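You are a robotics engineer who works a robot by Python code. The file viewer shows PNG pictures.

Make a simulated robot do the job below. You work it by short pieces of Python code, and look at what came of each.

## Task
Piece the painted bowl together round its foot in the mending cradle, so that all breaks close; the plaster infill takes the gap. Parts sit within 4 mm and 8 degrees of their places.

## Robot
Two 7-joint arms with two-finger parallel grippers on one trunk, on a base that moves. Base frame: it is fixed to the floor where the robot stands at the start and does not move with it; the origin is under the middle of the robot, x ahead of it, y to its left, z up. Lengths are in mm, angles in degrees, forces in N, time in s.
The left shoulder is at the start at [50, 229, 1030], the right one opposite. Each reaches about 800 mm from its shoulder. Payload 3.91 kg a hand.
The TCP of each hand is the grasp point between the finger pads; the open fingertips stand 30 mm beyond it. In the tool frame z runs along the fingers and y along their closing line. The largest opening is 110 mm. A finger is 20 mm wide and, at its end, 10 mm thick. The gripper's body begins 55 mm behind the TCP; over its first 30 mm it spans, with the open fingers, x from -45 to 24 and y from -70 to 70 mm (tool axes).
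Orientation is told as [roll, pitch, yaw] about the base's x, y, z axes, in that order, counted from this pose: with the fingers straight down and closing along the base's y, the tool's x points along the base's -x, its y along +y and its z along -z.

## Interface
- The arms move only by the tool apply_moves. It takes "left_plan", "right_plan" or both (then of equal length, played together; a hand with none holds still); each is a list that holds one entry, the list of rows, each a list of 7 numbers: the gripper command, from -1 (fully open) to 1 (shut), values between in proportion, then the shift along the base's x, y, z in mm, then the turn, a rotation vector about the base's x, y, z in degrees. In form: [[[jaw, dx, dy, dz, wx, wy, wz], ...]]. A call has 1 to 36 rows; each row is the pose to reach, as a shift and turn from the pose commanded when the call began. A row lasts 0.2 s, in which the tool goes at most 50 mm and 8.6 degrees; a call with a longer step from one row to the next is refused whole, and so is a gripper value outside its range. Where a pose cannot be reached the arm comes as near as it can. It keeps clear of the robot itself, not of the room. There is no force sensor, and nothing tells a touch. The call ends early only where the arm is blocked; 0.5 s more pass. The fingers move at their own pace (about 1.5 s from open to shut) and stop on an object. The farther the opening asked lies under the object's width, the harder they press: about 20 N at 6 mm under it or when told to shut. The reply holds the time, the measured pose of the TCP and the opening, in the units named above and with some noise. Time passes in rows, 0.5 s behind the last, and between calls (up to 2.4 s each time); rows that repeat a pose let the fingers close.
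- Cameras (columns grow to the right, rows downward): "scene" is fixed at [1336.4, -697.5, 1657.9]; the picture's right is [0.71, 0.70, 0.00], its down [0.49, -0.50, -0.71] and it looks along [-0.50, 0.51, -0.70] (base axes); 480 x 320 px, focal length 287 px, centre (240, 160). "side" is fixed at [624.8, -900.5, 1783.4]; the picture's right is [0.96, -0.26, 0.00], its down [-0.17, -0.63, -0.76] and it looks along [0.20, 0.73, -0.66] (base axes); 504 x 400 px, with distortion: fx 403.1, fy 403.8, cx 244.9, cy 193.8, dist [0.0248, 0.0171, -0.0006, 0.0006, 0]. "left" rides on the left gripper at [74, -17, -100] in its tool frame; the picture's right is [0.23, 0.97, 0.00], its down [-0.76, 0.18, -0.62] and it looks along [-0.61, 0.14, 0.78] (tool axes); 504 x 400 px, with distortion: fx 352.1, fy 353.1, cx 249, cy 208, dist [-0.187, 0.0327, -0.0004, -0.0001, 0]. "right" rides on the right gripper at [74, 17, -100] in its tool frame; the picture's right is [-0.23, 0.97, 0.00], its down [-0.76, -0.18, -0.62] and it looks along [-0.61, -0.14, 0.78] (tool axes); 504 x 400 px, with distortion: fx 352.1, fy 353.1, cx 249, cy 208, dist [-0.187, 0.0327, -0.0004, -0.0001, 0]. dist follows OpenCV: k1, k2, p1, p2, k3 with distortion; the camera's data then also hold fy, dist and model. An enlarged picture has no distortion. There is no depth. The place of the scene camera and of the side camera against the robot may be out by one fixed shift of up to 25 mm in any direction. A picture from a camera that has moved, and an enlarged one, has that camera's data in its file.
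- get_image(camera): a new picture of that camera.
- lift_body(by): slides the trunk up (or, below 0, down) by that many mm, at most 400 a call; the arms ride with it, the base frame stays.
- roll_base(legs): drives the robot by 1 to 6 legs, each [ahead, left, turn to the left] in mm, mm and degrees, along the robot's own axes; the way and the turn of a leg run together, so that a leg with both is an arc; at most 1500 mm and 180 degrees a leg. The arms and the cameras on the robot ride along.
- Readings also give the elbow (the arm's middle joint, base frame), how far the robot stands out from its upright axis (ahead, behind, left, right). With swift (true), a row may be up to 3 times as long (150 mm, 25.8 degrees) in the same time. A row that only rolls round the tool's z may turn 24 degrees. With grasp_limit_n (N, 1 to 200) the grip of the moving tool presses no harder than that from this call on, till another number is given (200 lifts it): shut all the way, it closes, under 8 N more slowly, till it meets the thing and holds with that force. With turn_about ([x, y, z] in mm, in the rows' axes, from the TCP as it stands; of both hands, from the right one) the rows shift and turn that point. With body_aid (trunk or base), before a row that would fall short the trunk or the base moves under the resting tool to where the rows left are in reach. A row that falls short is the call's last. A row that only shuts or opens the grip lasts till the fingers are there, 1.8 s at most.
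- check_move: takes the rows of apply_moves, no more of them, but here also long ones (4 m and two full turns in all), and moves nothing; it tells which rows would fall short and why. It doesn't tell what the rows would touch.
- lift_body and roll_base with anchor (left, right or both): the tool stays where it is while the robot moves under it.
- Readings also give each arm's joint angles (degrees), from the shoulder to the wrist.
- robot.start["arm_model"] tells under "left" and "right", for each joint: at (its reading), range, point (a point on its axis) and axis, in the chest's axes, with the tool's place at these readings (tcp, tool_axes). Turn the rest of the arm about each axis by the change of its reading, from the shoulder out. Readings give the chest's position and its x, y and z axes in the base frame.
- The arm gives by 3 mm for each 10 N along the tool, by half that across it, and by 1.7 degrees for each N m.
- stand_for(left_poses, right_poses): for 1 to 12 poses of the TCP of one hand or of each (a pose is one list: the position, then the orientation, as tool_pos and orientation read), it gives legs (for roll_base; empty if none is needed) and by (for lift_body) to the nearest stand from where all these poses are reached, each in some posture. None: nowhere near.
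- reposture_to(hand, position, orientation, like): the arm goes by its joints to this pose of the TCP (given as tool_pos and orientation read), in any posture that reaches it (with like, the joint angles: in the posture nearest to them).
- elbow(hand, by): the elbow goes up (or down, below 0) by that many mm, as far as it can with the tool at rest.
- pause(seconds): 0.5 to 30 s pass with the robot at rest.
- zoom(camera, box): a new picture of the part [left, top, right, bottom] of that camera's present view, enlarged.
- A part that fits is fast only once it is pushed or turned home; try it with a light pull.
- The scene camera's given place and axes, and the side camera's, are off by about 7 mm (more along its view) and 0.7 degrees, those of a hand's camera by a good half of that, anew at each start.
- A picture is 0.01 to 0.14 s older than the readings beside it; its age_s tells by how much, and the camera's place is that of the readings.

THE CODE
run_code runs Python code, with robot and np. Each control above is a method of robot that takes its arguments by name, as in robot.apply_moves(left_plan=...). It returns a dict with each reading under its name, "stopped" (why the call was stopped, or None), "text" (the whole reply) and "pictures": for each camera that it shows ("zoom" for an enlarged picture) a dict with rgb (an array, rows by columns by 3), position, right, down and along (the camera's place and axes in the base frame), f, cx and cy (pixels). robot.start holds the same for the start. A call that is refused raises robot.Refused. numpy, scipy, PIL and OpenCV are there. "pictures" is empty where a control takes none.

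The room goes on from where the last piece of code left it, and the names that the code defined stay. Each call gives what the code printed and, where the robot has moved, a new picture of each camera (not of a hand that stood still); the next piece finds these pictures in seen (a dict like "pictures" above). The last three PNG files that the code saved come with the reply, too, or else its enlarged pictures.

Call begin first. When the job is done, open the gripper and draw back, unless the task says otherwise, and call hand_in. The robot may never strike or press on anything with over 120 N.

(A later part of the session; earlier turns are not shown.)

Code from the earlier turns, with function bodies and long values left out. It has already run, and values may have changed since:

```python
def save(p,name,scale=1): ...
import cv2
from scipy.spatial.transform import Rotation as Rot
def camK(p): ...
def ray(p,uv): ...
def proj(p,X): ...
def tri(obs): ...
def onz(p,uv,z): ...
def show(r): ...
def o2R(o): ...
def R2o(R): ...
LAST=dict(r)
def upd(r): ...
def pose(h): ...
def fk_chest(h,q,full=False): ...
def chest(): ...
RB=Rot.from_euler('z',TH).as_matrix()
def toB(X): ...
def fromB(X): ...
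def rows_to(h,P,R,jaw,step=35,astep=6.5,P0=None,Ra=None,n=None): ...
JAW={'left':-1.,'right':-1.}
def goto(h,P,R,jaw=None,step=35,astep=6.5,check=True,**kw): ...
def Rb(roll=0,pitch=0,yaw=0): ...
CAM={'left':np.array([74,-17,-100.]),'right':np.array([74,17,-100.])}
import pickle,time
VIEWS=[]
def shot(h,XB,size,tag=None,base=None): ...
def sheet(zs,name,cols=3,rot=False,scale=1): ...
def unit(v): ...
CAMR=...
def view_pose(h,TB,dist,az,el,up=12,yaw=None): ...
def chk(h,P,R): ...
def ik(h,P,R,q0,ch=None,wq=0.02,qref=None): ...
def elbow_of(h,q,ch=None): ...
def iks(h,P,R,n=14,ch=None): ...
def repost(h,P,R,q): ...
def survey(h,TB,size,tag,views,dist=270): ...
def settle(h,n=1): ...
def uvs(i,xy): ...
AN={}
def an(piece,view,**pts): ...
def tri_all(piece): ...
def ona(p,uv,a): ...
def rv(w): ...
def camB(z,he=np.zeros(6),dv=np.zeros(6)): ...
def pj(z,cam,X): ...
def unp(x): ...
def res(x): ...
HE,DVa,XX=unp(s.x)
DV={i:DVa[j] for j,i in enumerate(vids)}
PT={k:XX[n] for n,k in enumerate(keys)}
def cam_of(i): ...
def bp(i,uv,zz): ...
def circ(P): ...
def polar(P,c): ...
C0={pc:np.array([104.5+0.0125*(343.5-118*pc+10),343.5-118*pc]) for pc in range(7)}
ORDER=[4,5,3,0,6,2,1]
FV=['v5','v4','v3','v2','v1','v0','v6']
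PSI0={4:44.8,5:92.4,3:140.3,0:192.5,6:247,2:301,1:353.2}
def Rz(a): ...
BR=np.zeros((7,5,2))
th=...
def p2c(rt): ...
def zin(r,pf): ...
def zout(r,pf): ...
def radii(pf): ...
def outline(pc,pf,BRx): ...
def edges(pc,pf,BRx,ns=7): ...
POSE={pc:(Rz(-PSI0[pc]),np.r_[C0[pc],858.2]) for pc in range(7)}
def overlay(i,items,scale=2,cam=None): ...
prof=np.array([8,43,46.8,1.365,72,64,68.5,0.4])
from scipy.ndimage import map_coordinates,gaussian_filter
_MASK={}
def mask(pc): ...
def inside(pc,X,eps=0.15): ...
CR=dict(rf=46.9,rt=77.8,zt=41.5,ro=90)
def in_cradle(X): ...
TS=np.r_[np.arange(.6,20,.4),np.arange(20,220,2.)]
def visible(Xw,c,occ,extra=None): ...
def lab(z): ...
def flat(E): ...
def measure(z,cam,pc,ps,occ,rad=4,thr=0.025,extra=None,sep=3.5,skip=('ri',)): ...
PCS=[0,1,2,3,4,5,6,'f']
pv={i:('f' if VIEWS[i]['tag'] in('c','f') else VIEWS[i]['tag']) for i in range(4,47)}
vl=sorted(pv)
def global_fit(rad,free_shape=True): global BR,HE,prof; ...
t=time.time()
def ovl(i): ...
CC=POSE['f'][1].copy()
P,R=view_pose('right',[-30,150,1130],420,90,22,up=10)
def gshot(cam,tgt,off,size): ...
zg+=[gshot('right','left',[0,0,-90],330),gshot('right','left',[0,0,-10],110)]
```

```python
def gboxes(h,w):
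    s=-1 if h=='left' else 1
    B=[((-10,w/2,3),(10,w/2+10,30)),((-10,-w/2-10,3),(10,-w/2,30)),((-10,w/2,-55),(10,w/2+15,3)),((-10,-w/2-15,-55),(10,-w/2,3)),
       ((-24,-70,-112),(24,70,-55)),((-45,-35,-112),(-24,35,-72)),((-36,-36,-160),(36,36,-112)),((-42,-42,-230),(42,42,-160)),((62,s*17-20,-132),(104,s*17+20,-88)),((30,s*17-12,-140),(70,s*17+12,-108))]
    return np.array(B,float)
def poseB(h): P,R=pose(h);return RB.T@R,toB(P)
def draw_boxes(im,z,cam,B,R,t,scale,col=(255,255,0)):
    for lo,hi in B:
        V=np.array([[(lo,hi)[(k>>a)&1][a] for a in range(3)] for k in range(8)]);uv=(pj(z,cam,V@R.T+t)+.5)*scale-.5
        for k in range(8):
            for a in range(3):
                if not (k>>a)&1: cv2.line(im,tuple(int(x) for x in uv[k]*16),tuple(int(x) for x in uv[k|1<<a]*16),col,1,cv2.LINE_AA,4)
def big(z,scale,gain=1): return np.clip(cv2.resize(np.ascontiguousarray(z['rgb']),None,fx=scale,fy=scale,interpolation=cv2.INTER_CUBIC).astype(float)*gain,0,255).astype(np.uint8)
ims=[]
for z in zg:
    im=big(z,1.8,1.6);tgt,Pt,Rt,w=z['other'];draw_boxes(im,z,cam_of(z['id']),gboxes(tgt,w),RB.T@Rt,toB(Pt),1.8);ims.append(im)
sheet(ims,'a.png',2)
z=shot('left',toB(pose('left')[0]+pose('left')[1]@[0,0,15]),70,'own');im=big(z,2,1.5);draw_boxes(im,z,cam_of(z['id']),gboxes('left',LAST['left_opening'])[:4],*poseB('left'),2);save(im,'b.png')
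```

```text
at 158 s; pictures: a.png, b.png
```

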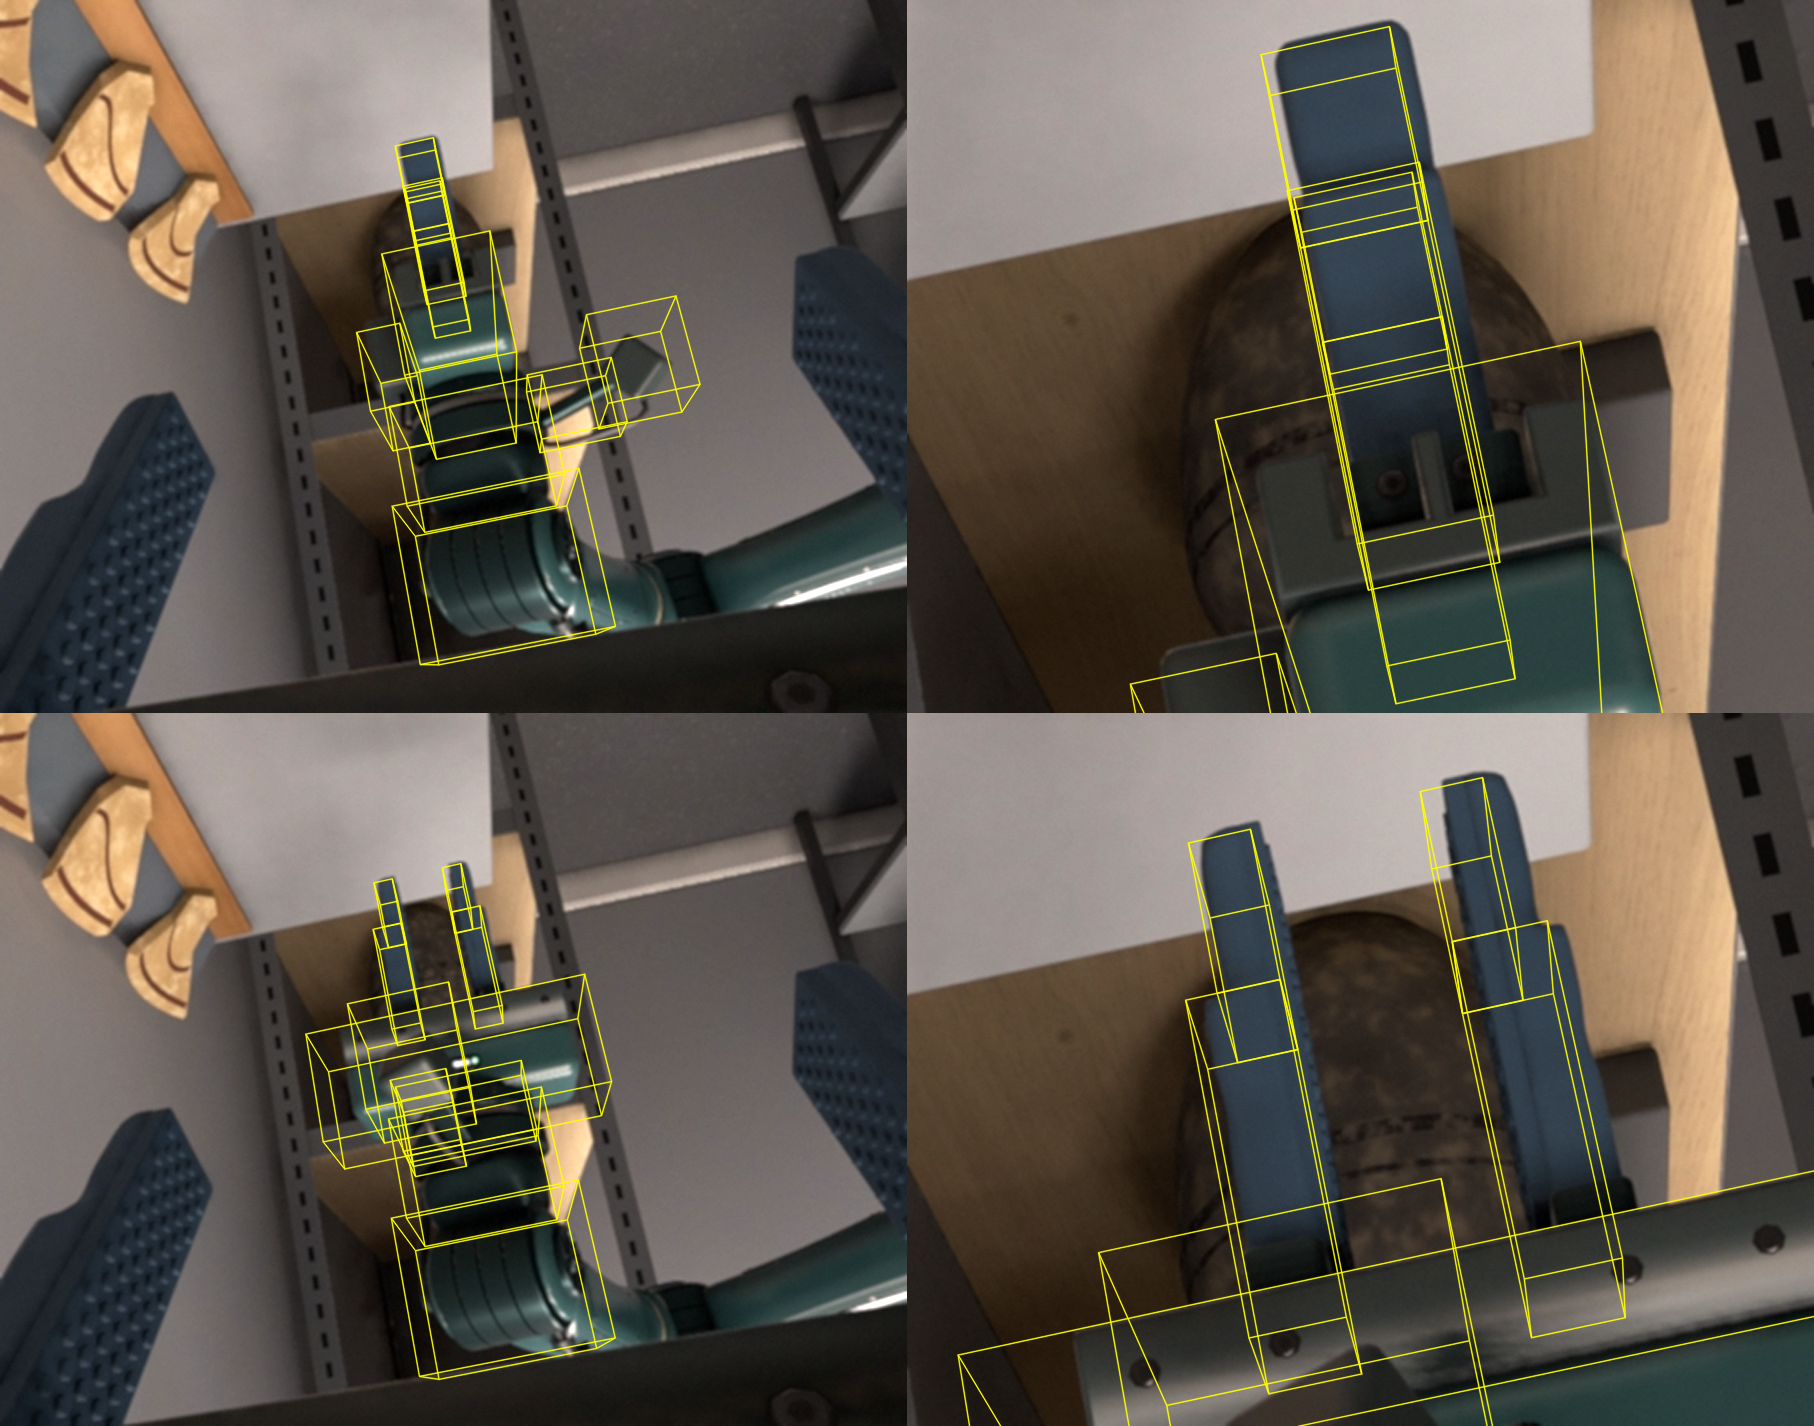

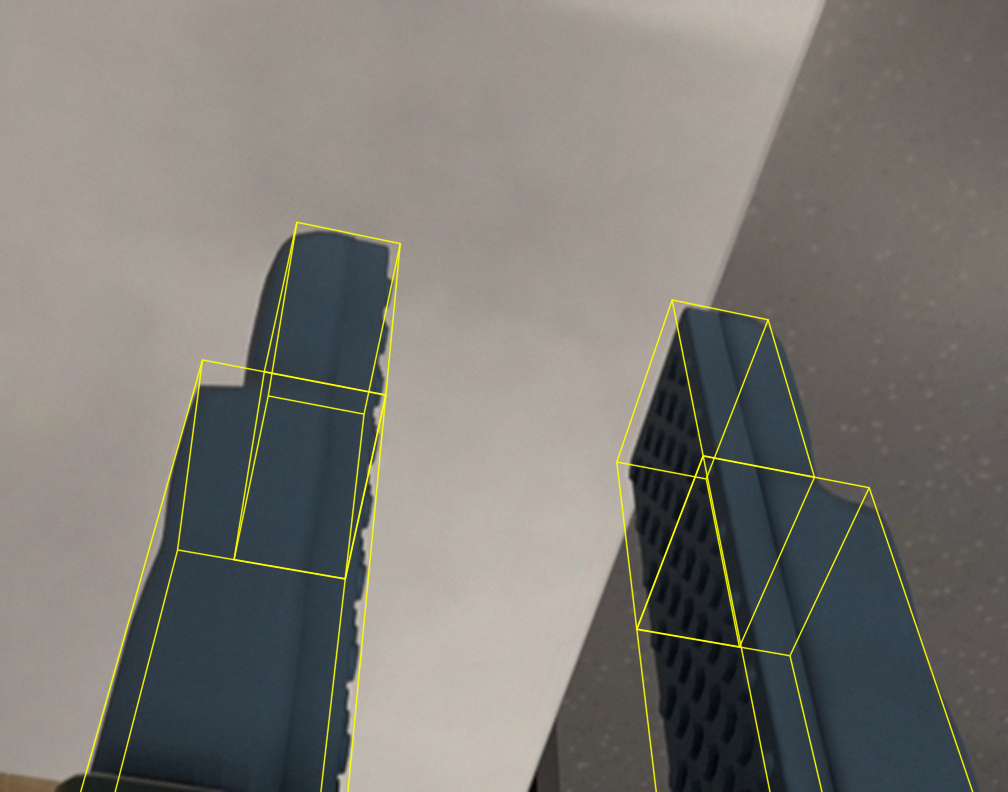

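```python
def wall_a(b): return 243+0.0145*b
def gverts(h,R,t,w):
    B=gboxes(h,w);V=np.array([[(lo,hi)[(k>>a)&1][a] for a in range(3)] for lo,hi in B for k in range(8)]);return V@R.T+t
def wall_clear(h,R,t,w=110):
    V=gverts(h,R,t,w);return (wall_a(V[:,1])-V[:,0]).min(),V[:,2].min()
def setjaw(h,w,**kw):
    j=float(np.clip(1-w/55,-1,1));r=upd(robot.apply_moves(**{h+'_plan':[[[j,0,0,0,0,0,0]]*2]},**kw));JAW[h]=j;return r
OWN=[];CAL=[]
def calib(h,views):
    for az,el,dist,up in views:
        P,R=view_pose(h,CC+[0,0,8],dist,az,el,up=up);wc,zm=wall_clear(h,RB.T@R,toB(P));t=chk(h,P,R)
        if wc<25 or zm<935 or 'every row' not in t: print('skip',az,el,dist,round(wc),round(zm),t[:120]);continue
        goto(h,P,R);settle(h);CAL.append(shot(h,CC+[0,0,8],110,'f'))
def own(h,ws):
    for w in ws:
        setjaw(h,w);settle(h);P,R=pose(h)
        for y in([0] if w<40 else[-w/2,w/2]):
            z=shot(h,toB(P+R@[0,y,18]),55,'own');z['w']=LAST[h+'_opening'];OWN.append(z)
goto('left',fromB([-60,340,1150]),Rb())
goto('right',fromB([-20,-230,1080]),Rb());own('right',[24,110])
calib('right',[(0,60,420,10),(45,55,230,0),(90,45,260,20),(100,80,380,5),(60,88,220,20),(0,40,330,22),(-45,55,400,0),(-90,60,230,10),(-80,85,300,20),(-20,70,215,-3)])
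goto('right',fromB([-60,-340,1150]),Rb())
goto('left',fromB([-20,230,1080]),Rb());own('left',[24,110])
calib('left',[(-a,e,d,u) for a,e,d,u in[(0,60,420,10),(45,55,230,0),(90,45,260,20),(100,80,380,5),(60,88,220,20),(0,40,330,22),(-45,55,400,0),(-90,60,230,10),(-80,85,300,20),(-20,70,215,-3)]])
goto('left',fromB([-60,340,1150]),Rb())
ims=[]
for z in OWN:
    im=big(z,1.3,1.5);P,R=z['tcp'];draw_boxes(im,z,cam_of(z['id']),gboxes(z['cam'],z['w'])[:2],RB.T@R,toB(P),1.3);ims.append(im)
sheet(ims,'a.png',3);sheet([overlay(z['id'],{'f':POSE['f']},1) for z in CAL],'b.png',5,scale=.7);print([z['w'] for z in OWN])
```

```text
!! right None err [1.16 2.65 0.91] 0.2463928473922697
skip 45 55 230 197 923 every row is in reach
skip -20 70 215 155 918 every row is in reach
!! left None err [ 0.18 -0.05 -3.1 ] 0.48961248123288525
!! left None err [-1.7   0.93  3.41] 0.2682959577743542
skip -45 55 230 199 923 every row is in reach
skip 20 70 215 155 918 every row is in reach
[23.9, 109.6, 109.6, 23.4, 109.9, 109.9]
at 225 s; pictures: scene, right, left, side, a.png, b.png
```

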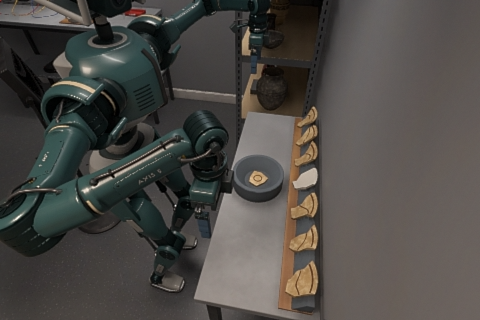

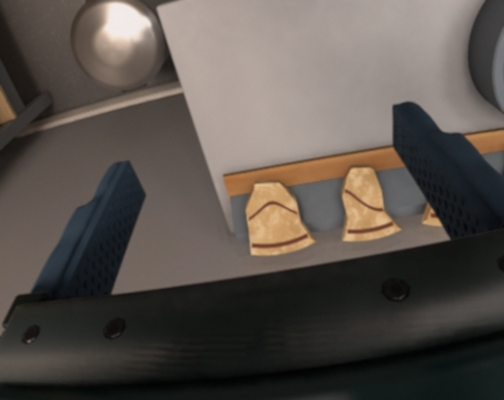

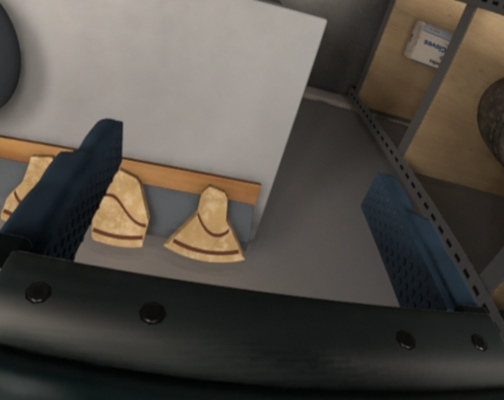

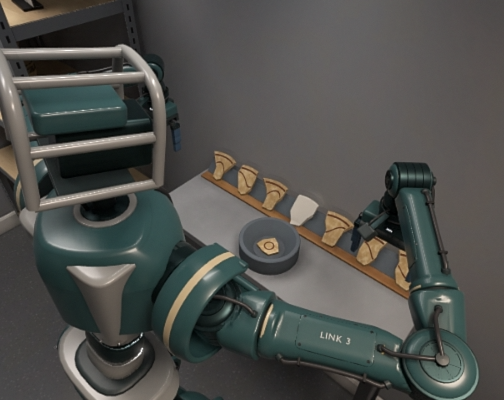

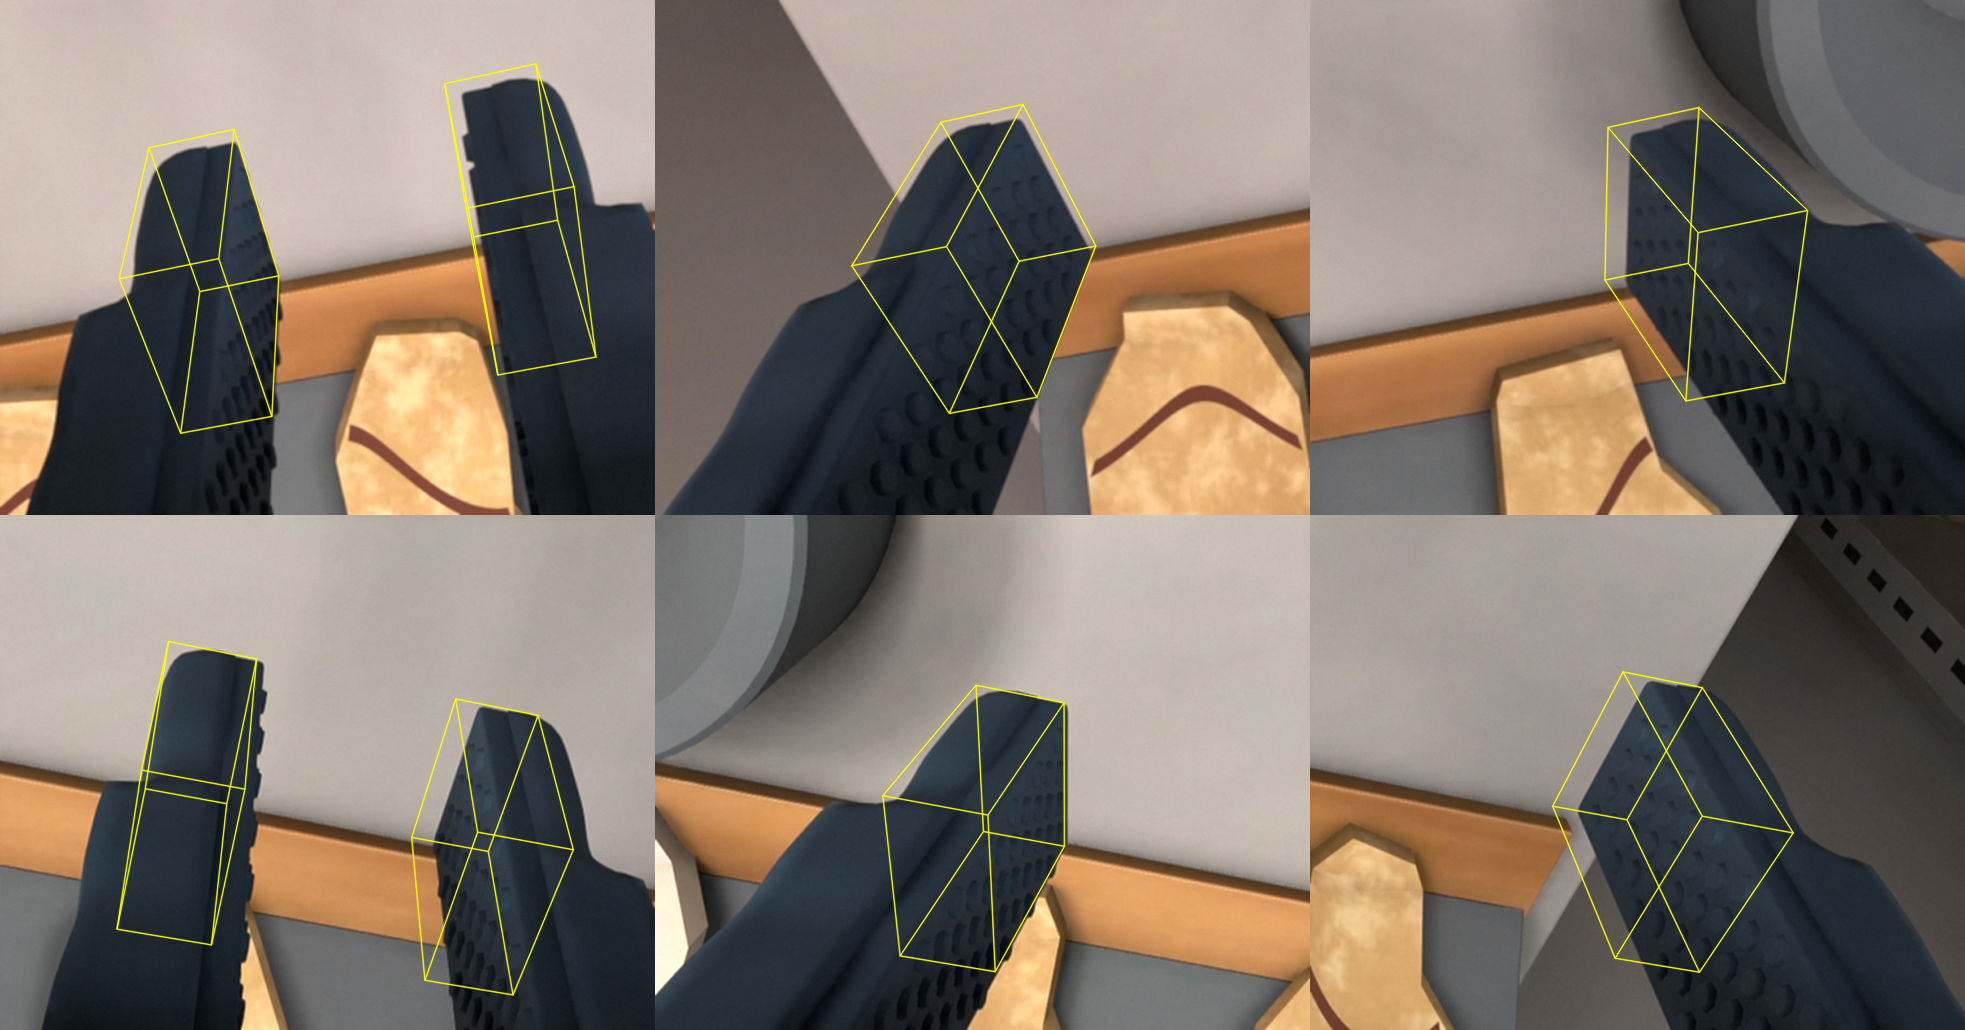

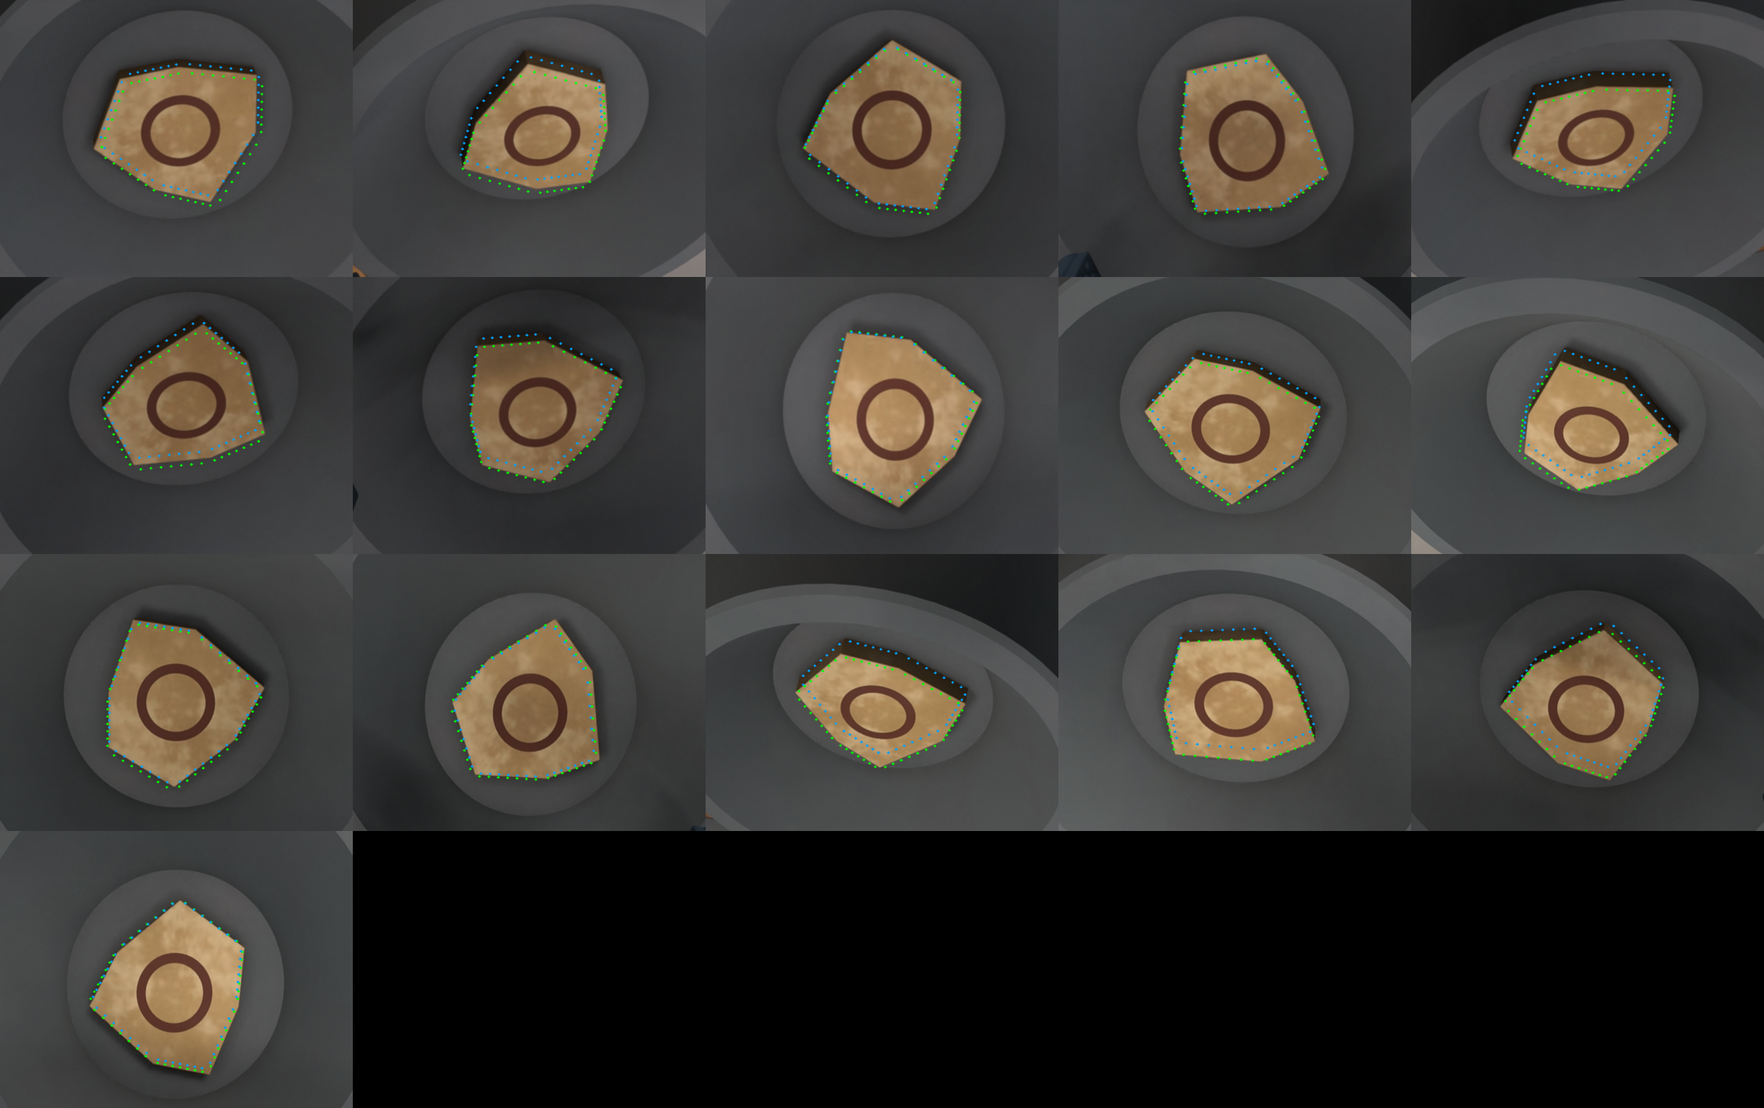

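```python
def ortho(R): U,_,Vt=np.linalg.svd(R);return U@Vt
for h in('left','right'):
    zz=[z for z in VIEWS[4:] if z['cam']==h and 'tcp' in z]
    Rs=Rot.from_matrix([ortho(np.array([z['right'],z['down'],z['along']])@z['tcp'][1]) for z in zz]);m=Rs.mean();CAMR[h]=m.as_matrix()
    o=np.array([(z['position']-z['tcp'][0])@z['tcp'][1] for z in zz]);print(h,len(zz),o.mean(0),o.std(0),(Rs*m.inv()).as_rotvec(degrees=True).std(0));print(CAMR[h])
def tool_of(z):
    """fused tool pose (R,t in bench frame) from the tool reading and the camera's data"""
    if 'tb' not in z:
        h=z['cam'];P,R=z['tcp'];Rc=ortho(np.array([z['right'],z['down'],z['along']]));R2=Rc.T@CAMR[h]
        Rm=Rot.from_matrix([R,R2]).mean().as_matrix();P2=z['position']-Rm@CAM[h]
        z['tb']=(RB.T@Rm,toB((P+P2)/2))
    return z['tb']
def mount(h,he): return rv(he[3:]).T@CAMR[h],CAM[h]+he[:3]@CAMR[h]
def camB(z,he=np.zeros(6),dv=np.zeros(6)):
    R,t=tool_of(z);R=rv(dv[3:])@R;t=t+dv[:3];Rm,cm=mount(z['cam'],he)
    return Rm@R.T,t+R@cm
def gn(res,x,its=5,nd=None,c=2.,eps=1e-4):
    for it in range(its):
        r0=res(x);J=np.stack([(res(x+eps*e)-r0)/eps for e in np.eye(len(x))],1);w=np.ones(len(r0))
        if nd: w[:nd]=0.5/(1+(r0[:nd]/c)**2)
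        Hs=J.T@(J*w[:,None])+1e-6*np.eye(len(x));x=x-np.linalg.solve(Hs,J.T@(w*r0))
    return x,res(x),Hs
SIG=np.array([.5,.5,.5,.07,.07,.07])
def fit_cam(z,pc,ps,occ,rads=(12,8,5,3),dv=None,sig=SIG*4):
    dv=np.zeros(6) if dv is None else dv;X=flat(edges(pc,prof,BR))[0]@ps[0].T+ps[1];he=HE[z['cam']]
    for rad in rads:
        ix,uv,n,_=measure(z,camB(z,he,dv),pc,ps,occ,rad,skip=('ri','fo') if rad>5 else('ri',),thr=.06 if rad>5 else .025)
        dv,r,_=gn(lambda d:np.r_[((pj(z,camB(z,he,d),X[ix])-uv)*n).sum(1)/.6,d/sig],dv,3,len(ix),rad/1.5)
    return dv,(ix,uv,n),np.median(np.abs(r[:len(ix)]))*.6
for z in CAL: pv[z['id']]='f'
vl=sorted(pv);MM={}
for i in vl:
    DV[i],MM[i],e=fit_cam(VIEWS[i],pv[i],POSE[pv[i]],POSE)
    if e>.22: print(i,e,DV[i])
OA=[(0,(236,142),1,-1),(0,(277,280),-1,-1),(0,(462,93),1,1),(1,(1022,119),1,-1),(1,(1090,252),-1,-1),(2,(1630,134),1,1),(2,(1627,285),-1,1),
    (3,(263,661),1,-1),(3,(479,708),1,1),(3,(436,843),-1,1),(4,(1067,705),1,-1),(5,(1646,682),1,1),(5,(1578,810),-1,1)]
XM={pc:flat(edges(pc,prof,BR))[0] for pc in PCS};P0=dict(POSE)
def res(x):
    he={'left':x[:6],'right':x[6:12]};dp=x[12:60].reshape(8,6);ins=x[60:63];dv=x[63:].reshape(-1,6);o=[]
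    W={pc:XM[pc]@(rv(dp[k,3:])@P0[pc][0]).T+P0[pc][1]+dp[k,:3] for k,pc in enumerate(PCS)}
    for j,i in enumerate(vl):
        z=VIEWS[i];ix,uv,n=MM[i];o.append(((pj(z,camB(z,he[z['cam']],dv[j]),W[pv[i]][ix])-uv)*n).sum(1)/0.6)
    o.append((dv/SIG).ravel())
    for k,xy,sx,sy in OA:
        z=OWN[k];uv=(np.array(xy)+.5)/1.3-.5-[k%3*504,k//3*396];w=110 if z['w']>50 else 24
        o.append((pj(z,mount(z['cam'],he[z['cam']]),[sx*(10-ins[0]),sy*(w/2+ins[1]),30-ins[2]])[0]-uv)/2)
    o+=[x[:12]/np.tile([3,3,3,.4,.4,.4],2),(ins-[.3,.8,.3])/[.4,1,.3],dp[7,3:]/.02]
    return np.concatenate(o)
x=np.r_[HE['left'],HE['right'],np.zeros(48),.3,.8,.3,np.array([DV[i] for i in vl]).ravel()]
nd=sum(len(MM[i][0]) for i in vl);rowv=np.concatenate([[j]*len(MM[i][0]) for j,i in enumerate(vl)])
for it in range(4):
    r0=res(x);J=np.zeros((len(r0),len(x)))
    for k in range(63):
        y=x.copy();y[k]+=1e-4;J[:,k]=(res(y)-r0)/1e-4
    for c in range(6):
        y=x.copy();y[63+c::6]+=1e-4;d=(res(y)-r0)/1e-4;J[np.arange(nd),63+6*rowv+c]=d[:nd]
        rr=nd+6*np.arange(len(vl))+c;J[rr,63+6*np.arange(len(vl))+c]=d[rr]
    w=np.ones(len(r0));w[:nd]=0.5/(1+(r0[:nd]/1.5)**2);Hs=J.T@(J*w[:,None])+1e-6*np.eye(len(x));x=x-np.linalg.solve(Hs,J.T@(w*r0))
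r0=res(x);sdv=np.sqrt(np.diag(np.linalg.inv(Hs)));HE={'left':x[:6],'right':x[6:12]};print(HE,sdv[:12],x[60:63],r0[nd+6*len(vl):][:26]*2)
dp=x[12:60].reshape(8,6);dv=x[63:].reshape(-1,6);print('dv std',dv.std(0))
for j,i in enumerate(vl): DV[i]=dv[j]
for k,pc in enumerate(PCS):
    POSE[pc]=(rv(dp[k,3:])@P0[pc][0],P0[pc][1]+dp[k,:3]);print(pc,POSE[pc][1],Rot.from_matrix(POSE[pc][0]).as_euler('zyx',degrees=True),sdv[12+6*k:15+6*k])
RACK={pc:POSE[pc] for pc in range(7)};CC=POSE['f'][1].copy()
```

```text
left 39 [  74.01  -16.47 -100.7 ] [0.96 0.83 0.73] [0.09 0.08 0.1 ]
[[ 0.23  0.97  0.  ]
 [-0.76  0.18 -0.62]
 [-0.61  0.14  0.78]]
right 34 [  74.23   17.02 -100.11] [0.84 1.25 0.96] [0.08 0.09 0.08]
[[-0.23  0.97  0.  ]
 [-0.76 -0.18 -0.62]
 [-0.61 -0.14  0.78]]
4 0.23920463685944326 [ 1.09  0.25  0.32  0.01  0.22 -0.03]
12 0.25839196077691634 [-0.04  0.05  1.34 -0.05  0.27 -0.07]
28 0.2479630140673065 [ 0.64 -0.11  1.19 -0.06  0.33 -0.05]
33 0.23035762053887224 [-1.01 -0.89  1.31  0.09 -0.26 -0.06]
36 0.28949807336612204 [-0.13 -0.35  0.89 -0.04  0.33  0.04]
{'left': array([-2.85, -2.52, -3.19,  0.29,  0.51,  0.36]), 'right': array([-4.59,  2.27,  1.81, -0.01,  0.08,  0.04])} [0.22 0.24 0.23 0.05 0.05 0.04 0.22 0.23 0.23 0.05 0.05 0.05] [0.42 0.86 0.6 ] [-0.78 -0.35  0.65  1.35  0.83 -0.25 -0.76 -1.65  0.98  0.25 -0.09  1.23 -1.65 -1.98 -1.57  1.36  1.13 -0.35 -0.44 -2.15  0.78 -0.46  0.72 -0.08
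 -0.99  0.25]
dv std [0.32 0.43 0.37 0.03 0.03 0.01]
0 [109.51 343.31 856.46] [166.01   0.62  -0.11] [0.32 0.31 0.37]
1 [107.83 225.16 856.54] [ 6.85  0.24 -0.02] [0.32 0.32 0.37]
2 [106.57 107.28 856.79] [58.79  0.55 -0.12] [0.32 0.31 0.37]
3 [104.91 -10.89 856.17] [-140.66    0.37   -0.11] [0.25 0.24 0.32]
4 [ 102.93 -129.12  856.8 ] [-45.1    0.61  -0.04] [0.33 0.31 0.37]
5 [ 101.54 -247.43  856.24] [-91.58   0.45  -0.1 ] [0.33 0.32 0.36]
6 [ 100.45 -365.01  856.62] [112.33   0.46   0.03] [0.33 0.31 0.37]
f [  5.11  -9.58 866.34] [-0.   -0.   -0.02] [0.12 0.12 0.26]
at 225 s; pictures: none, as the robot has not moved
```

```python
def triB(d):
    A=np.zeros((3,3));b=np.zeros(3)
    for i,uv in d.items():
        z=VIEWS[i];R,c=cam_of(i);v=unit(np.r_[(np.array(uv)-[z['cx'],z['cy']])/z['f'],1]@R);M=np.eye(3)-np.outer(v,v);A+=M;b+=M@c
    return np.linalg.solve(A,b)
for k in('tb','wf','wt','wb','pf'): print(k,triB(AN['r',k]))
for i,l in((22,[(110,793),(497,793),(304,600),(300,988)]),(20,[(112,262),(493,285),(290,119),(315,435)]),(46,[(778,795),(1163,770),(980,624),(960,946)])):
  for zz in(904,908,912):print(i,zz,circ(bp(i,[uvs(i,x) for x in l],zz)))
print('floor',circ(bp(25,[uvs(25,x) for x in [(691,292),(1173,292),(932,48)]],CC[2])),'outer',circ(bp(22,[uvs(22,x) for x in [(82,793),(525,793),(304,566)]],906)))
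PSI={pc:(-Rot.from_matrix(RACK[pc][0]).as_euler('zyx',degrees=True)[0]+0.8)%360 for pc in range(7)};print(PSI)
def loc_outline(pc):
    L,Rr=outline(pc,prof,BR);M=Rz(-PSI[pc])[:2,:2];return L@M.T,Rr@M.T
import matplotlib;matplotlib.use('Agg');import matplotlib.pyplot as plt
fig,ax=plt.subplots(2,4,figsize=(18,10))
for pc in range(7):
    L,Rr=loc_outline(pc);a=ax.flat[pc];t_=np.linspace(np.arctan2(*L[4][::-1]),np.arctan2(*Rr[4][::-1]),20)
    P=np.r_[L,100.8*np.c_[np.cos(t_),np.sin(t_)],Rr[::-1],L[:1]];a.plot(P[:,0],P[:,1],'.-');a.set_aspect('equal');a.grid();a.set_title(str(pc));a.set_xlim(20,105);a.set_ylim(-60,60)
    print(pc,'L',L.round(1).tolist(),np.degrees(np.arctan2(*np.diff(L,axis=0).T[::-1])).round(1));print('  R',Rr.round(1).tolist(),np.degrees(np.arctan2(*np.diff(Rr,axis=0).T[::-1])).round(1))
a=ax.flat[7]
for pc in range(7):
    L,Rr=outline(pc,prof,BR);P=np.r_[L,Rr[::-1],L[:1]];a.plot(P[:,0],P[:,1]);a.text(*P.mean(0),str(pc))
a.set_aspect('equal');plt.tight_layout();plt.savefig('a.png',dpi=90)
```

```text
tb [230.67 417.34 849.67]
wf [156.76 399.13 857.8 ]
wt [189.   398.65 900.57]
wb [207.34 398.85 900.61]
pf [123.73 401.53 856.95]
22 904 (array([ 4.52, -9.42]), np.float64(78.50571327087411))
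22 908 (array([ 4.07, -9.34]), np.float64(77.43473996286531))
22 912 (array([ 3.61, -9.26]), np.float64(76.36376665484528))
20 904 (array([ 7.25, -9.6 ]), np.float64(78.60808570963742))
20 908 (array([ 4.17, -9.5 ]), np.float64(77.2853711951677))
20 912 (array([ 1.09, -9.4 ]), np.float64(75.9626566806988))
46 904 (array([ 6.96, -9.54]), np.float64(78.33644714215175))
46 908 (array([ 3.95, -9.46]), np.float64(77.0116543006339))
46 912 (array([ 0.95, -9.38]), np.float64(75.68686145911606))
floor (array([ 5.05, -9.65]), np.float64(46.67610154217674)) outer (array([ 4.92, -9.33]), np.float64(89.69494572390502))
{0: np.float64(194.78509207423508), 1: np.float64(353.9482402275675), 2: np.float64(302.0073652749867), 3: np.float64(141.4589562366684), 4: np.float64(45.90210645069735), 5: np.float64(92.38236903180146), 6: np.float64(248.46668354115894)}
Traceback (most recent call last):
  File "code28", line 13, in <module>
    import matplotlib;matplotlib.use('Agg');import matplotlib.pyplot as plt
    ^^^^^^^^^^^^^^^^^
ModuleNotFoundError: No module named 'matplotlib'
at 225 s; pictures: none, as the robot has not moved
```

```python
CR=dict(rf=46.6,rt=77.7,zt=906.6-CC[2],ro=90)
ims=[]
def drawP(im,P,col,o=(20,60),s=4): cv2.polylines(im,[np.round(np.c_[(P[:,0]-o[0])*s,(o[1]-P[:,1])*s]).astype(np.int32)],True,col,1,cv2.LINE_AA)
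for pc in range(7):
    L,Rr=loc_outline(pc);t_=np.linspace(np.arctan2(*L[4][::-1]),np.arctan2(*Rr[4][::-1]),20)
    P=np.r_[L,100.8*np.c_[np.cos(t_),np.sin(t_)],Rr[::-1]];im=np.full((480,400,3),255,np.uint8);im[::40]=220;im[:,::40]=220;drawP(im,P,(0,0,0));cv2.putText(im,str(pc),(5,25),0,.8,(255,0,0),2);ims.append(im)
    print(pc,'L',L.round(1).tolist(),np.degrees(np.arctan2(*np.diff(L,axis=0).T[::-1])).round(1));print('  R',Rr.round(1).tolist(),np.degrees(np.arctan2(*np.diff(Rr,axis=0).T[::-1])).round(1))
im=np.full((480,400,3),255,np.uint8)
for pc in range(7):
    L,Rr=outline(pc,prof,BR);P=np.r_[L,Rr[::-1]];drawP(im,P,(0,0,0),(-105,120),1.9);m=P.mean(0);cv2.putText(im,str(pc),(int((m[0]+105)*1.9),int((120-m[1])*1.9)),0,.6,(255,0,0),2)
sheet(ims+[im],'a.png',4)
```

```text
0 L [[25.4, -10.8], [39.4, -19.4], [58.1, -21.4], [68.5, -36.7], [81.9, -58.7]] [-31.6  -6.  -56.  -58.5]
  R [[31.5, 11.2], [40.6, 16.8], [59.0, 18.7], [70.1, 33.7], [86.5, 51.8]] [31.7  5.7 53.6 48. ]
1 L [[25.6, -12.7], [38.2, -21.6], [50.3, -36.0], [68.3, -37.1], [95.9, -31.1]] [-35.3 -49.7  -3.6  12.3]
  R [[35.0, 10.3], [41.4, 14.6], [55.9, 26.7], [68.4, 37.2], [95.2, 33.0]] [33.8 39.8 40.2 -8.9]
2 L [[29.9, -19.1], [37.9, -22.3], [56.8, -24.6], [67.7, -38.3], [91.2, -43.0]] [-21.7  -7.  -51.4 -11.4]
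  R [[25.8, 12.3], [40.6, 16.7], [59.4, 17.4], [71.4, 30.9], [83.6, 56.3]] [16.7  2.2 48.3 64.3]
3 L [[34.1, -15.2], [41.0, -15.6], [55.7, -27.1], [65.2, -42.5], [90.8, -43.8]] [ -3.2 -38.2 -58.   -3. ]
  R [[23.9, 13.9], [39.1, 19.9], [51.9, 33.8], [70.4, 32.9], [96.0, 30.6]] [21.8 47.3 -2.7 -5.2]
4 L [[29.7, -21.1], [37.0, -23.6], [55.4, -27.5], [71.5, -30.9], [84.7, -54.6]] [-18.3 -12.1 -11.8 -60.9]
  R [[26.6, 15.1], [39.6, 18.9], [58.4, 20.7], [69.6, 34.8], [92.5, 40.0]] [16.3  5.3 51.5 12.9]
5 L [[29.3, -8.8], [41.1, -15.7], [55.2, -28.0], [73.2, -26.5], [92.8, -39.5]] [-30.2 -41.2   5.  -33.6]
  R [[33.9, 15.8], [38.6, 20.7], [57.0, 24.2], [74.8, 21.4], [92.6, 39.9]] [46.1 10.9 -9.  46.1]
6 L [[27.8, -18.7], [37.6, -22.7], [50.0, -36.5], [68.7, -36.5], [93.0, -38.9]] [-22.1 -48.   -0.1  -5.7]
  R [[33.2, 12.6], [40.4, 17.2], [53.6, 31.1], [71.1, 31.7], [88.8, 47.7]] [32.  46.6  2.1 42.1]
at 225 s; pictures: a.png
```

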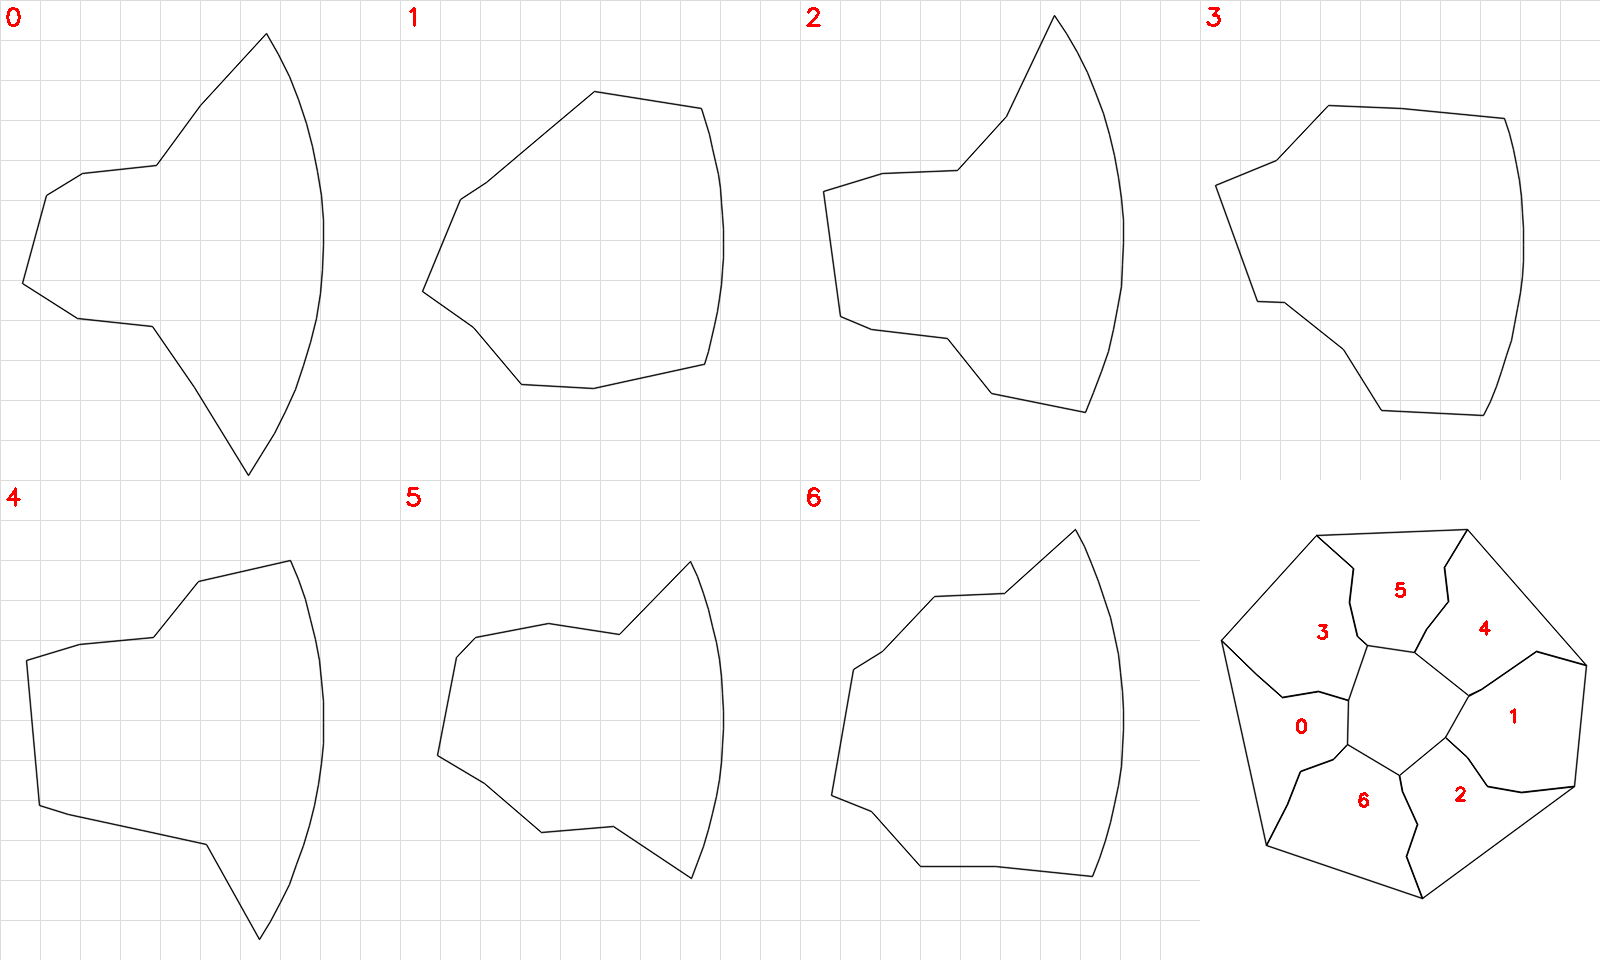

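```python
def cloud(pc,st=1.0):
    g=np.mgrid[-102:102:st,-102:102:st].reshape(2,-1).T;ix=np.round((g+110)*10).astype(int);r=np.linalg.norm(g,axis=1)
    g=g[(mask(pc)[ix[:,1],ix[:,0]]>0)&(r<radii(prof)[1])];r=np.linalg.norm(g,axis=1);zi,zo=zin(r,prof),zout(r,prof)
    com=(np.c_[g,(zi+zo)/2]*(zi-zo)[:,None]).sum(0)/(zi-zo).sum()
    o=[np.c_[g,zi],np.c_[g,zo]]
    if pc!='f':
        L,Rr=outline(pc,prof,BR);P=np.r_[L[::-1],Rr]
        xy=np.concatenate([P[k]+np.linspace(0,1,int(np.linalg.norm(P[k+1]-P[k])/.7)+2)[:,None]*(P[k+1]-P[k]) for k in range(9)]);r=np.linalg.norm(xy,axis=1)
        for f in np.linspace(0,1,9): o.append(np.c_[xy,zout(r,prof)*(1-f)+zin(r,prof)*f])
    return np.concatenate(o),com,(zi-zo).sum()*st*st
CL={};COM={}
for pc in PCS: CL[pc],COM[pc],v=cloud(pc);print(pc,Rz(-PSI.get(pc,0))@COM[pc],round(v/1000,1))
rr,tt=np.meshgrid(np.arange(40,90.1,1),np.radians(np.arange(0,360,1.)));zz=np.clip((rr-CR['rf'])*CR['zt']/(CR['rt']-CR['rf']),0,CR['zt'])
ENV={'cradle':np.c_[(rr*np.cos(tt)).ravel(),(rr*np.sin(tt)).ravel(),zz.ravel()]+CC}
bb,xx=np.meshgrid(np.arange(-420,401,2.),np.arange(-33,51,1.));ENV['rack']=np.c_[(156.8+0.0133*(bb-399)+xx).ravel(),bb.ravel(),(857+np.clip(xx*1.35,0,43.6)).ravel()]
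def box_sd(B,Y):
    q=np.abs(Y[None]-B.mean(1)[:,None])-((B[:,1]-B[:,0])/2)[:,None]
    return (np.linalg.norm(np.maximum(q,0),axis=2)+np.minimum(q.max(2),0)).min(1)
def clear(h,R,t,w,poses,skip=()):
    B=gboxes(h,w);o={}
    E=dict(ENV);E.update({pc:CL[pc]@p[0].T+p[1] for pc,p in poses.items() if pc not in skip})
    for k,X in E.items():
        X=X[np.linalg.norm(X-t,axis=1)<230]
        if len(X):
            d=box_sd(B,(X-t)@R)
            if d.min()<30: o[k]=(round(float(d.min()),1),int(d.argmin()))
    wc,zm=wall_clear(h,R,t,w);o['wall']=round(float(wc));o['table']=round(float(zm-849));return o
def mul(A,B): return A[0]@B[0],A[0]@B[1]+A[1]
def inv(A): return A[0].T,-A[0].T@A[1]
def graspA(pc,gam,beta,xe,ze):
    """tool pose in the bowl frame; (xe,ze): the fingertip's up-slope corner in the turned local frame"""
    Rl=o2R([0,-beta,0]);M=Rz(-gam)[:2,:2];L,Rr=[P@M.T for P in loc_outline(pc)]
    xs=np.linspace(xe-20*np.cos(np.radians(beta)),xe,40);y0=np.interp(xs,L[:,0],L[:,1]).min();y1=np.interp(xs,Rr[:,0],Rr[:,1]).max()
    tip=np.array([xe,(y0+y1)/2,ze])+10*Rl[:,0];G=Rz(PSI[pc]+gam)
    return (G@Rl,G@(tip-30*Rl[:,2])),y1-y0
AL=np.degrees(np.arctan(prof[3]))
def graspB(pc,side,dth=0,depth=20):
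    """rim pinch; side=+1 puts the camera on the anticlockwise side"""
    s=np.array([np.cos(np.radians(AL)),0,np.sin(np.radians(AL))]);z=-s;x=np.array([0,side,0.]);Rl=np.c_[x,np.cross(z,x),z]
    tip=np.array([np.mean(radii(prof)),0,prof[4]])-depth*s;G=Rz(PSI[pc]+dth)
    return G@Rl,G@(tip-30*z)
GAp={1:(-3.6,10,77,46.5),3:(-3,32,83,50),6:(0.5,28,69,34),5:(5,28,67,29.5),0:(0,15,56.5,16.5),2:(-2.4,15,56,16),4:(-3.3,15,55.5,15.5)}
GA={};WA={}
GOAL={pc:(np.eye(3),CC.copy()) for pc in PCS}
for pc in range(7):
    GA[pc],WA[pc]=graspA(pc,*GAp[pc]);T=mul(RACK[pc],GA[pc]);others={k:v for k,v in RACK.items()};
    print(pc,'w',round(WA[pc],1),T[1],clear('left' if pc<3 else 'right',*T,WA[pc]+12,others),clear('left' if pc<3 else 'right',*T,WA[pc]+12,GOAL))
print('1 in cradle',clear('left',*mul(GOAL[1],GA[1]),WA[1]+8,{'f':GOAL['f']}))
def gcloud(h,w):
    o=[]
    for lo,hi in gboxes(h,w): o.append(np.stack(np.meshgrid(*[np.linspace(lo[a],hi[a],int((hi[a]-lo[a])/5)+2) for a in range(3)]),-1).reshape(-1,3))
    return np.concatenate(o)
def hand_gap(hA,TA,wA,hB,TB,wB):
    T=mul(inv(TB),TA);d=box_sd(gboxes(hB,wB),gcloud(hA,wA)@T[0].T+T[1]);return round(float(d.min()),1),int(d.argmin())
PLAN={4:('right','left',1),5:('right','left',1),3:('right','left',1),0:('left','right',-1),6:('left','right',-1),2:('left','right',-1)}
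for pc,(hA,hB,side) in PLAN.items():
    G=graspB(pc,side);print(pc,'hands',hand_gap(hA,GA[pc],WA[pc]+12,hB,G,24),'place',clear(hB,*mul(GOAL[pc],G),16,GOAL,skip=(pc,)))
```

```text
0 [69.92 -2.08 41.06] 40.8
1 [67.32 -2.07 37.27] 41.6
2 [68.77 -1.34 39.48] 40.8
3 [67.34 -1.65 37.66] 43.0
4 [67.69 -2.   37.96] 41.5
5 [68.25 -0.98 37.31] 34.3
6 [67.23 -1.65 37.41] 44.0
f [-0.01  0.17  4.  ] 23.0
0 w 39.6 [149.06 342.53 898.93] {'rack': (0.5, 1), 0: (6.0, 1), 'wall': 72, 'table': 18} {'rack': (0.5, 1), 'wall': 72, 'table': 18}
1 w 74.2 [170.22 226.5  930.58] {'rack': (2.1, 0), 0: (9.3, 2), 1: (6.0, 0), 2: (12.6, 3), 'wall': 43, 'table': 50} {'rack': (2.1, 0), 'wall': 43, 'table': 50}
2 w 41.7 [145.5  105.1  898.81] {'rack': (0.8, 0), 2: (6.0, 0), 'wall': 73, 'table': 18} {'rack': (0.8, 0), 1: (24.5, 4), 4: (13.3, 4), 5: (19.9, 8), 'wall': 73, 'table': 18}
3 w 75.6 [163.89 -14.22 925.94] {'rack': (1.3, 0), 2: (26.5, 2), 3: (6.0, 0), 4: (21.7, 3), 'wall': 53, 'table': 46} {'rack': (1.3, 0), 1: (23.8, 4), 2: (27.2, 4), 4: (25.1, 4), 'wall': 53, 'table': 46}
4 w 47.8 [ 141.4  -130.91  898.29] {'rack': (1.0, 0), 4: (6.1, 1), 'wall': 73, 'table': 18} {'rack': (1.0, 0), 1: (15.4, 4), 2: (15.1, 4), 6: (19.6, 8), 'wall': 73, 'table': 18}
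5 w 51.9 [ 146.49 -249.63  907.19] {'rack': (-2.3, 1), 5: (6.0, 0), 'wall': 65, 'table': 27} {'rack': (-2.3, 1), 'wall': 65, 'table': 27}
6 w 68.2 [ 147.03 -367.07  912.04] {'rack': (0.1, 1), 6: (6.1, 0), 'wall': 66, 'table': 32} {'rack': (0.1, 1), 'wall': 66, 'table': 32}
1 in cradle {'cradle': (2.8, 0), 'wall': 139, 'table': 60}
4 hands (26.1, 4) place {'cradle': (9.2, 0), 1: (23.3, 1), 5: (26.2, 1), 'wall': 19, 'table': 62}
5 hands (28.5, 1) place {'cradle': (9.2, 0), 3: (14.2, 1), 4: (18.7, 1), 'wall': 199, 'table': 62}
3 hands (22.7, 4) place {'cradle': (9.2, 0), 0: (21.4, 1), 'wall': 286, 'table': 62}
0 hands (26.3, 4) place {'cradle': (9.2, 1), 3: (29.1, 0), 6: (26.1, 0), 'wall': 303, 'table': 62}
6 hands (31.3, 0) place {'cradle': (9.2, 1), 0: (27.2, 0), 2: (24.2, 0), 'wall': 237, 'table': 62}
2 hands (25.9, 4) place {'cradle': (9.2, 1), 1: (23.4, 0), 6: (29.7, 0), 'wall': 53, 'table': 62}
at 225 s; pictures: none, as the robot has not moved
```

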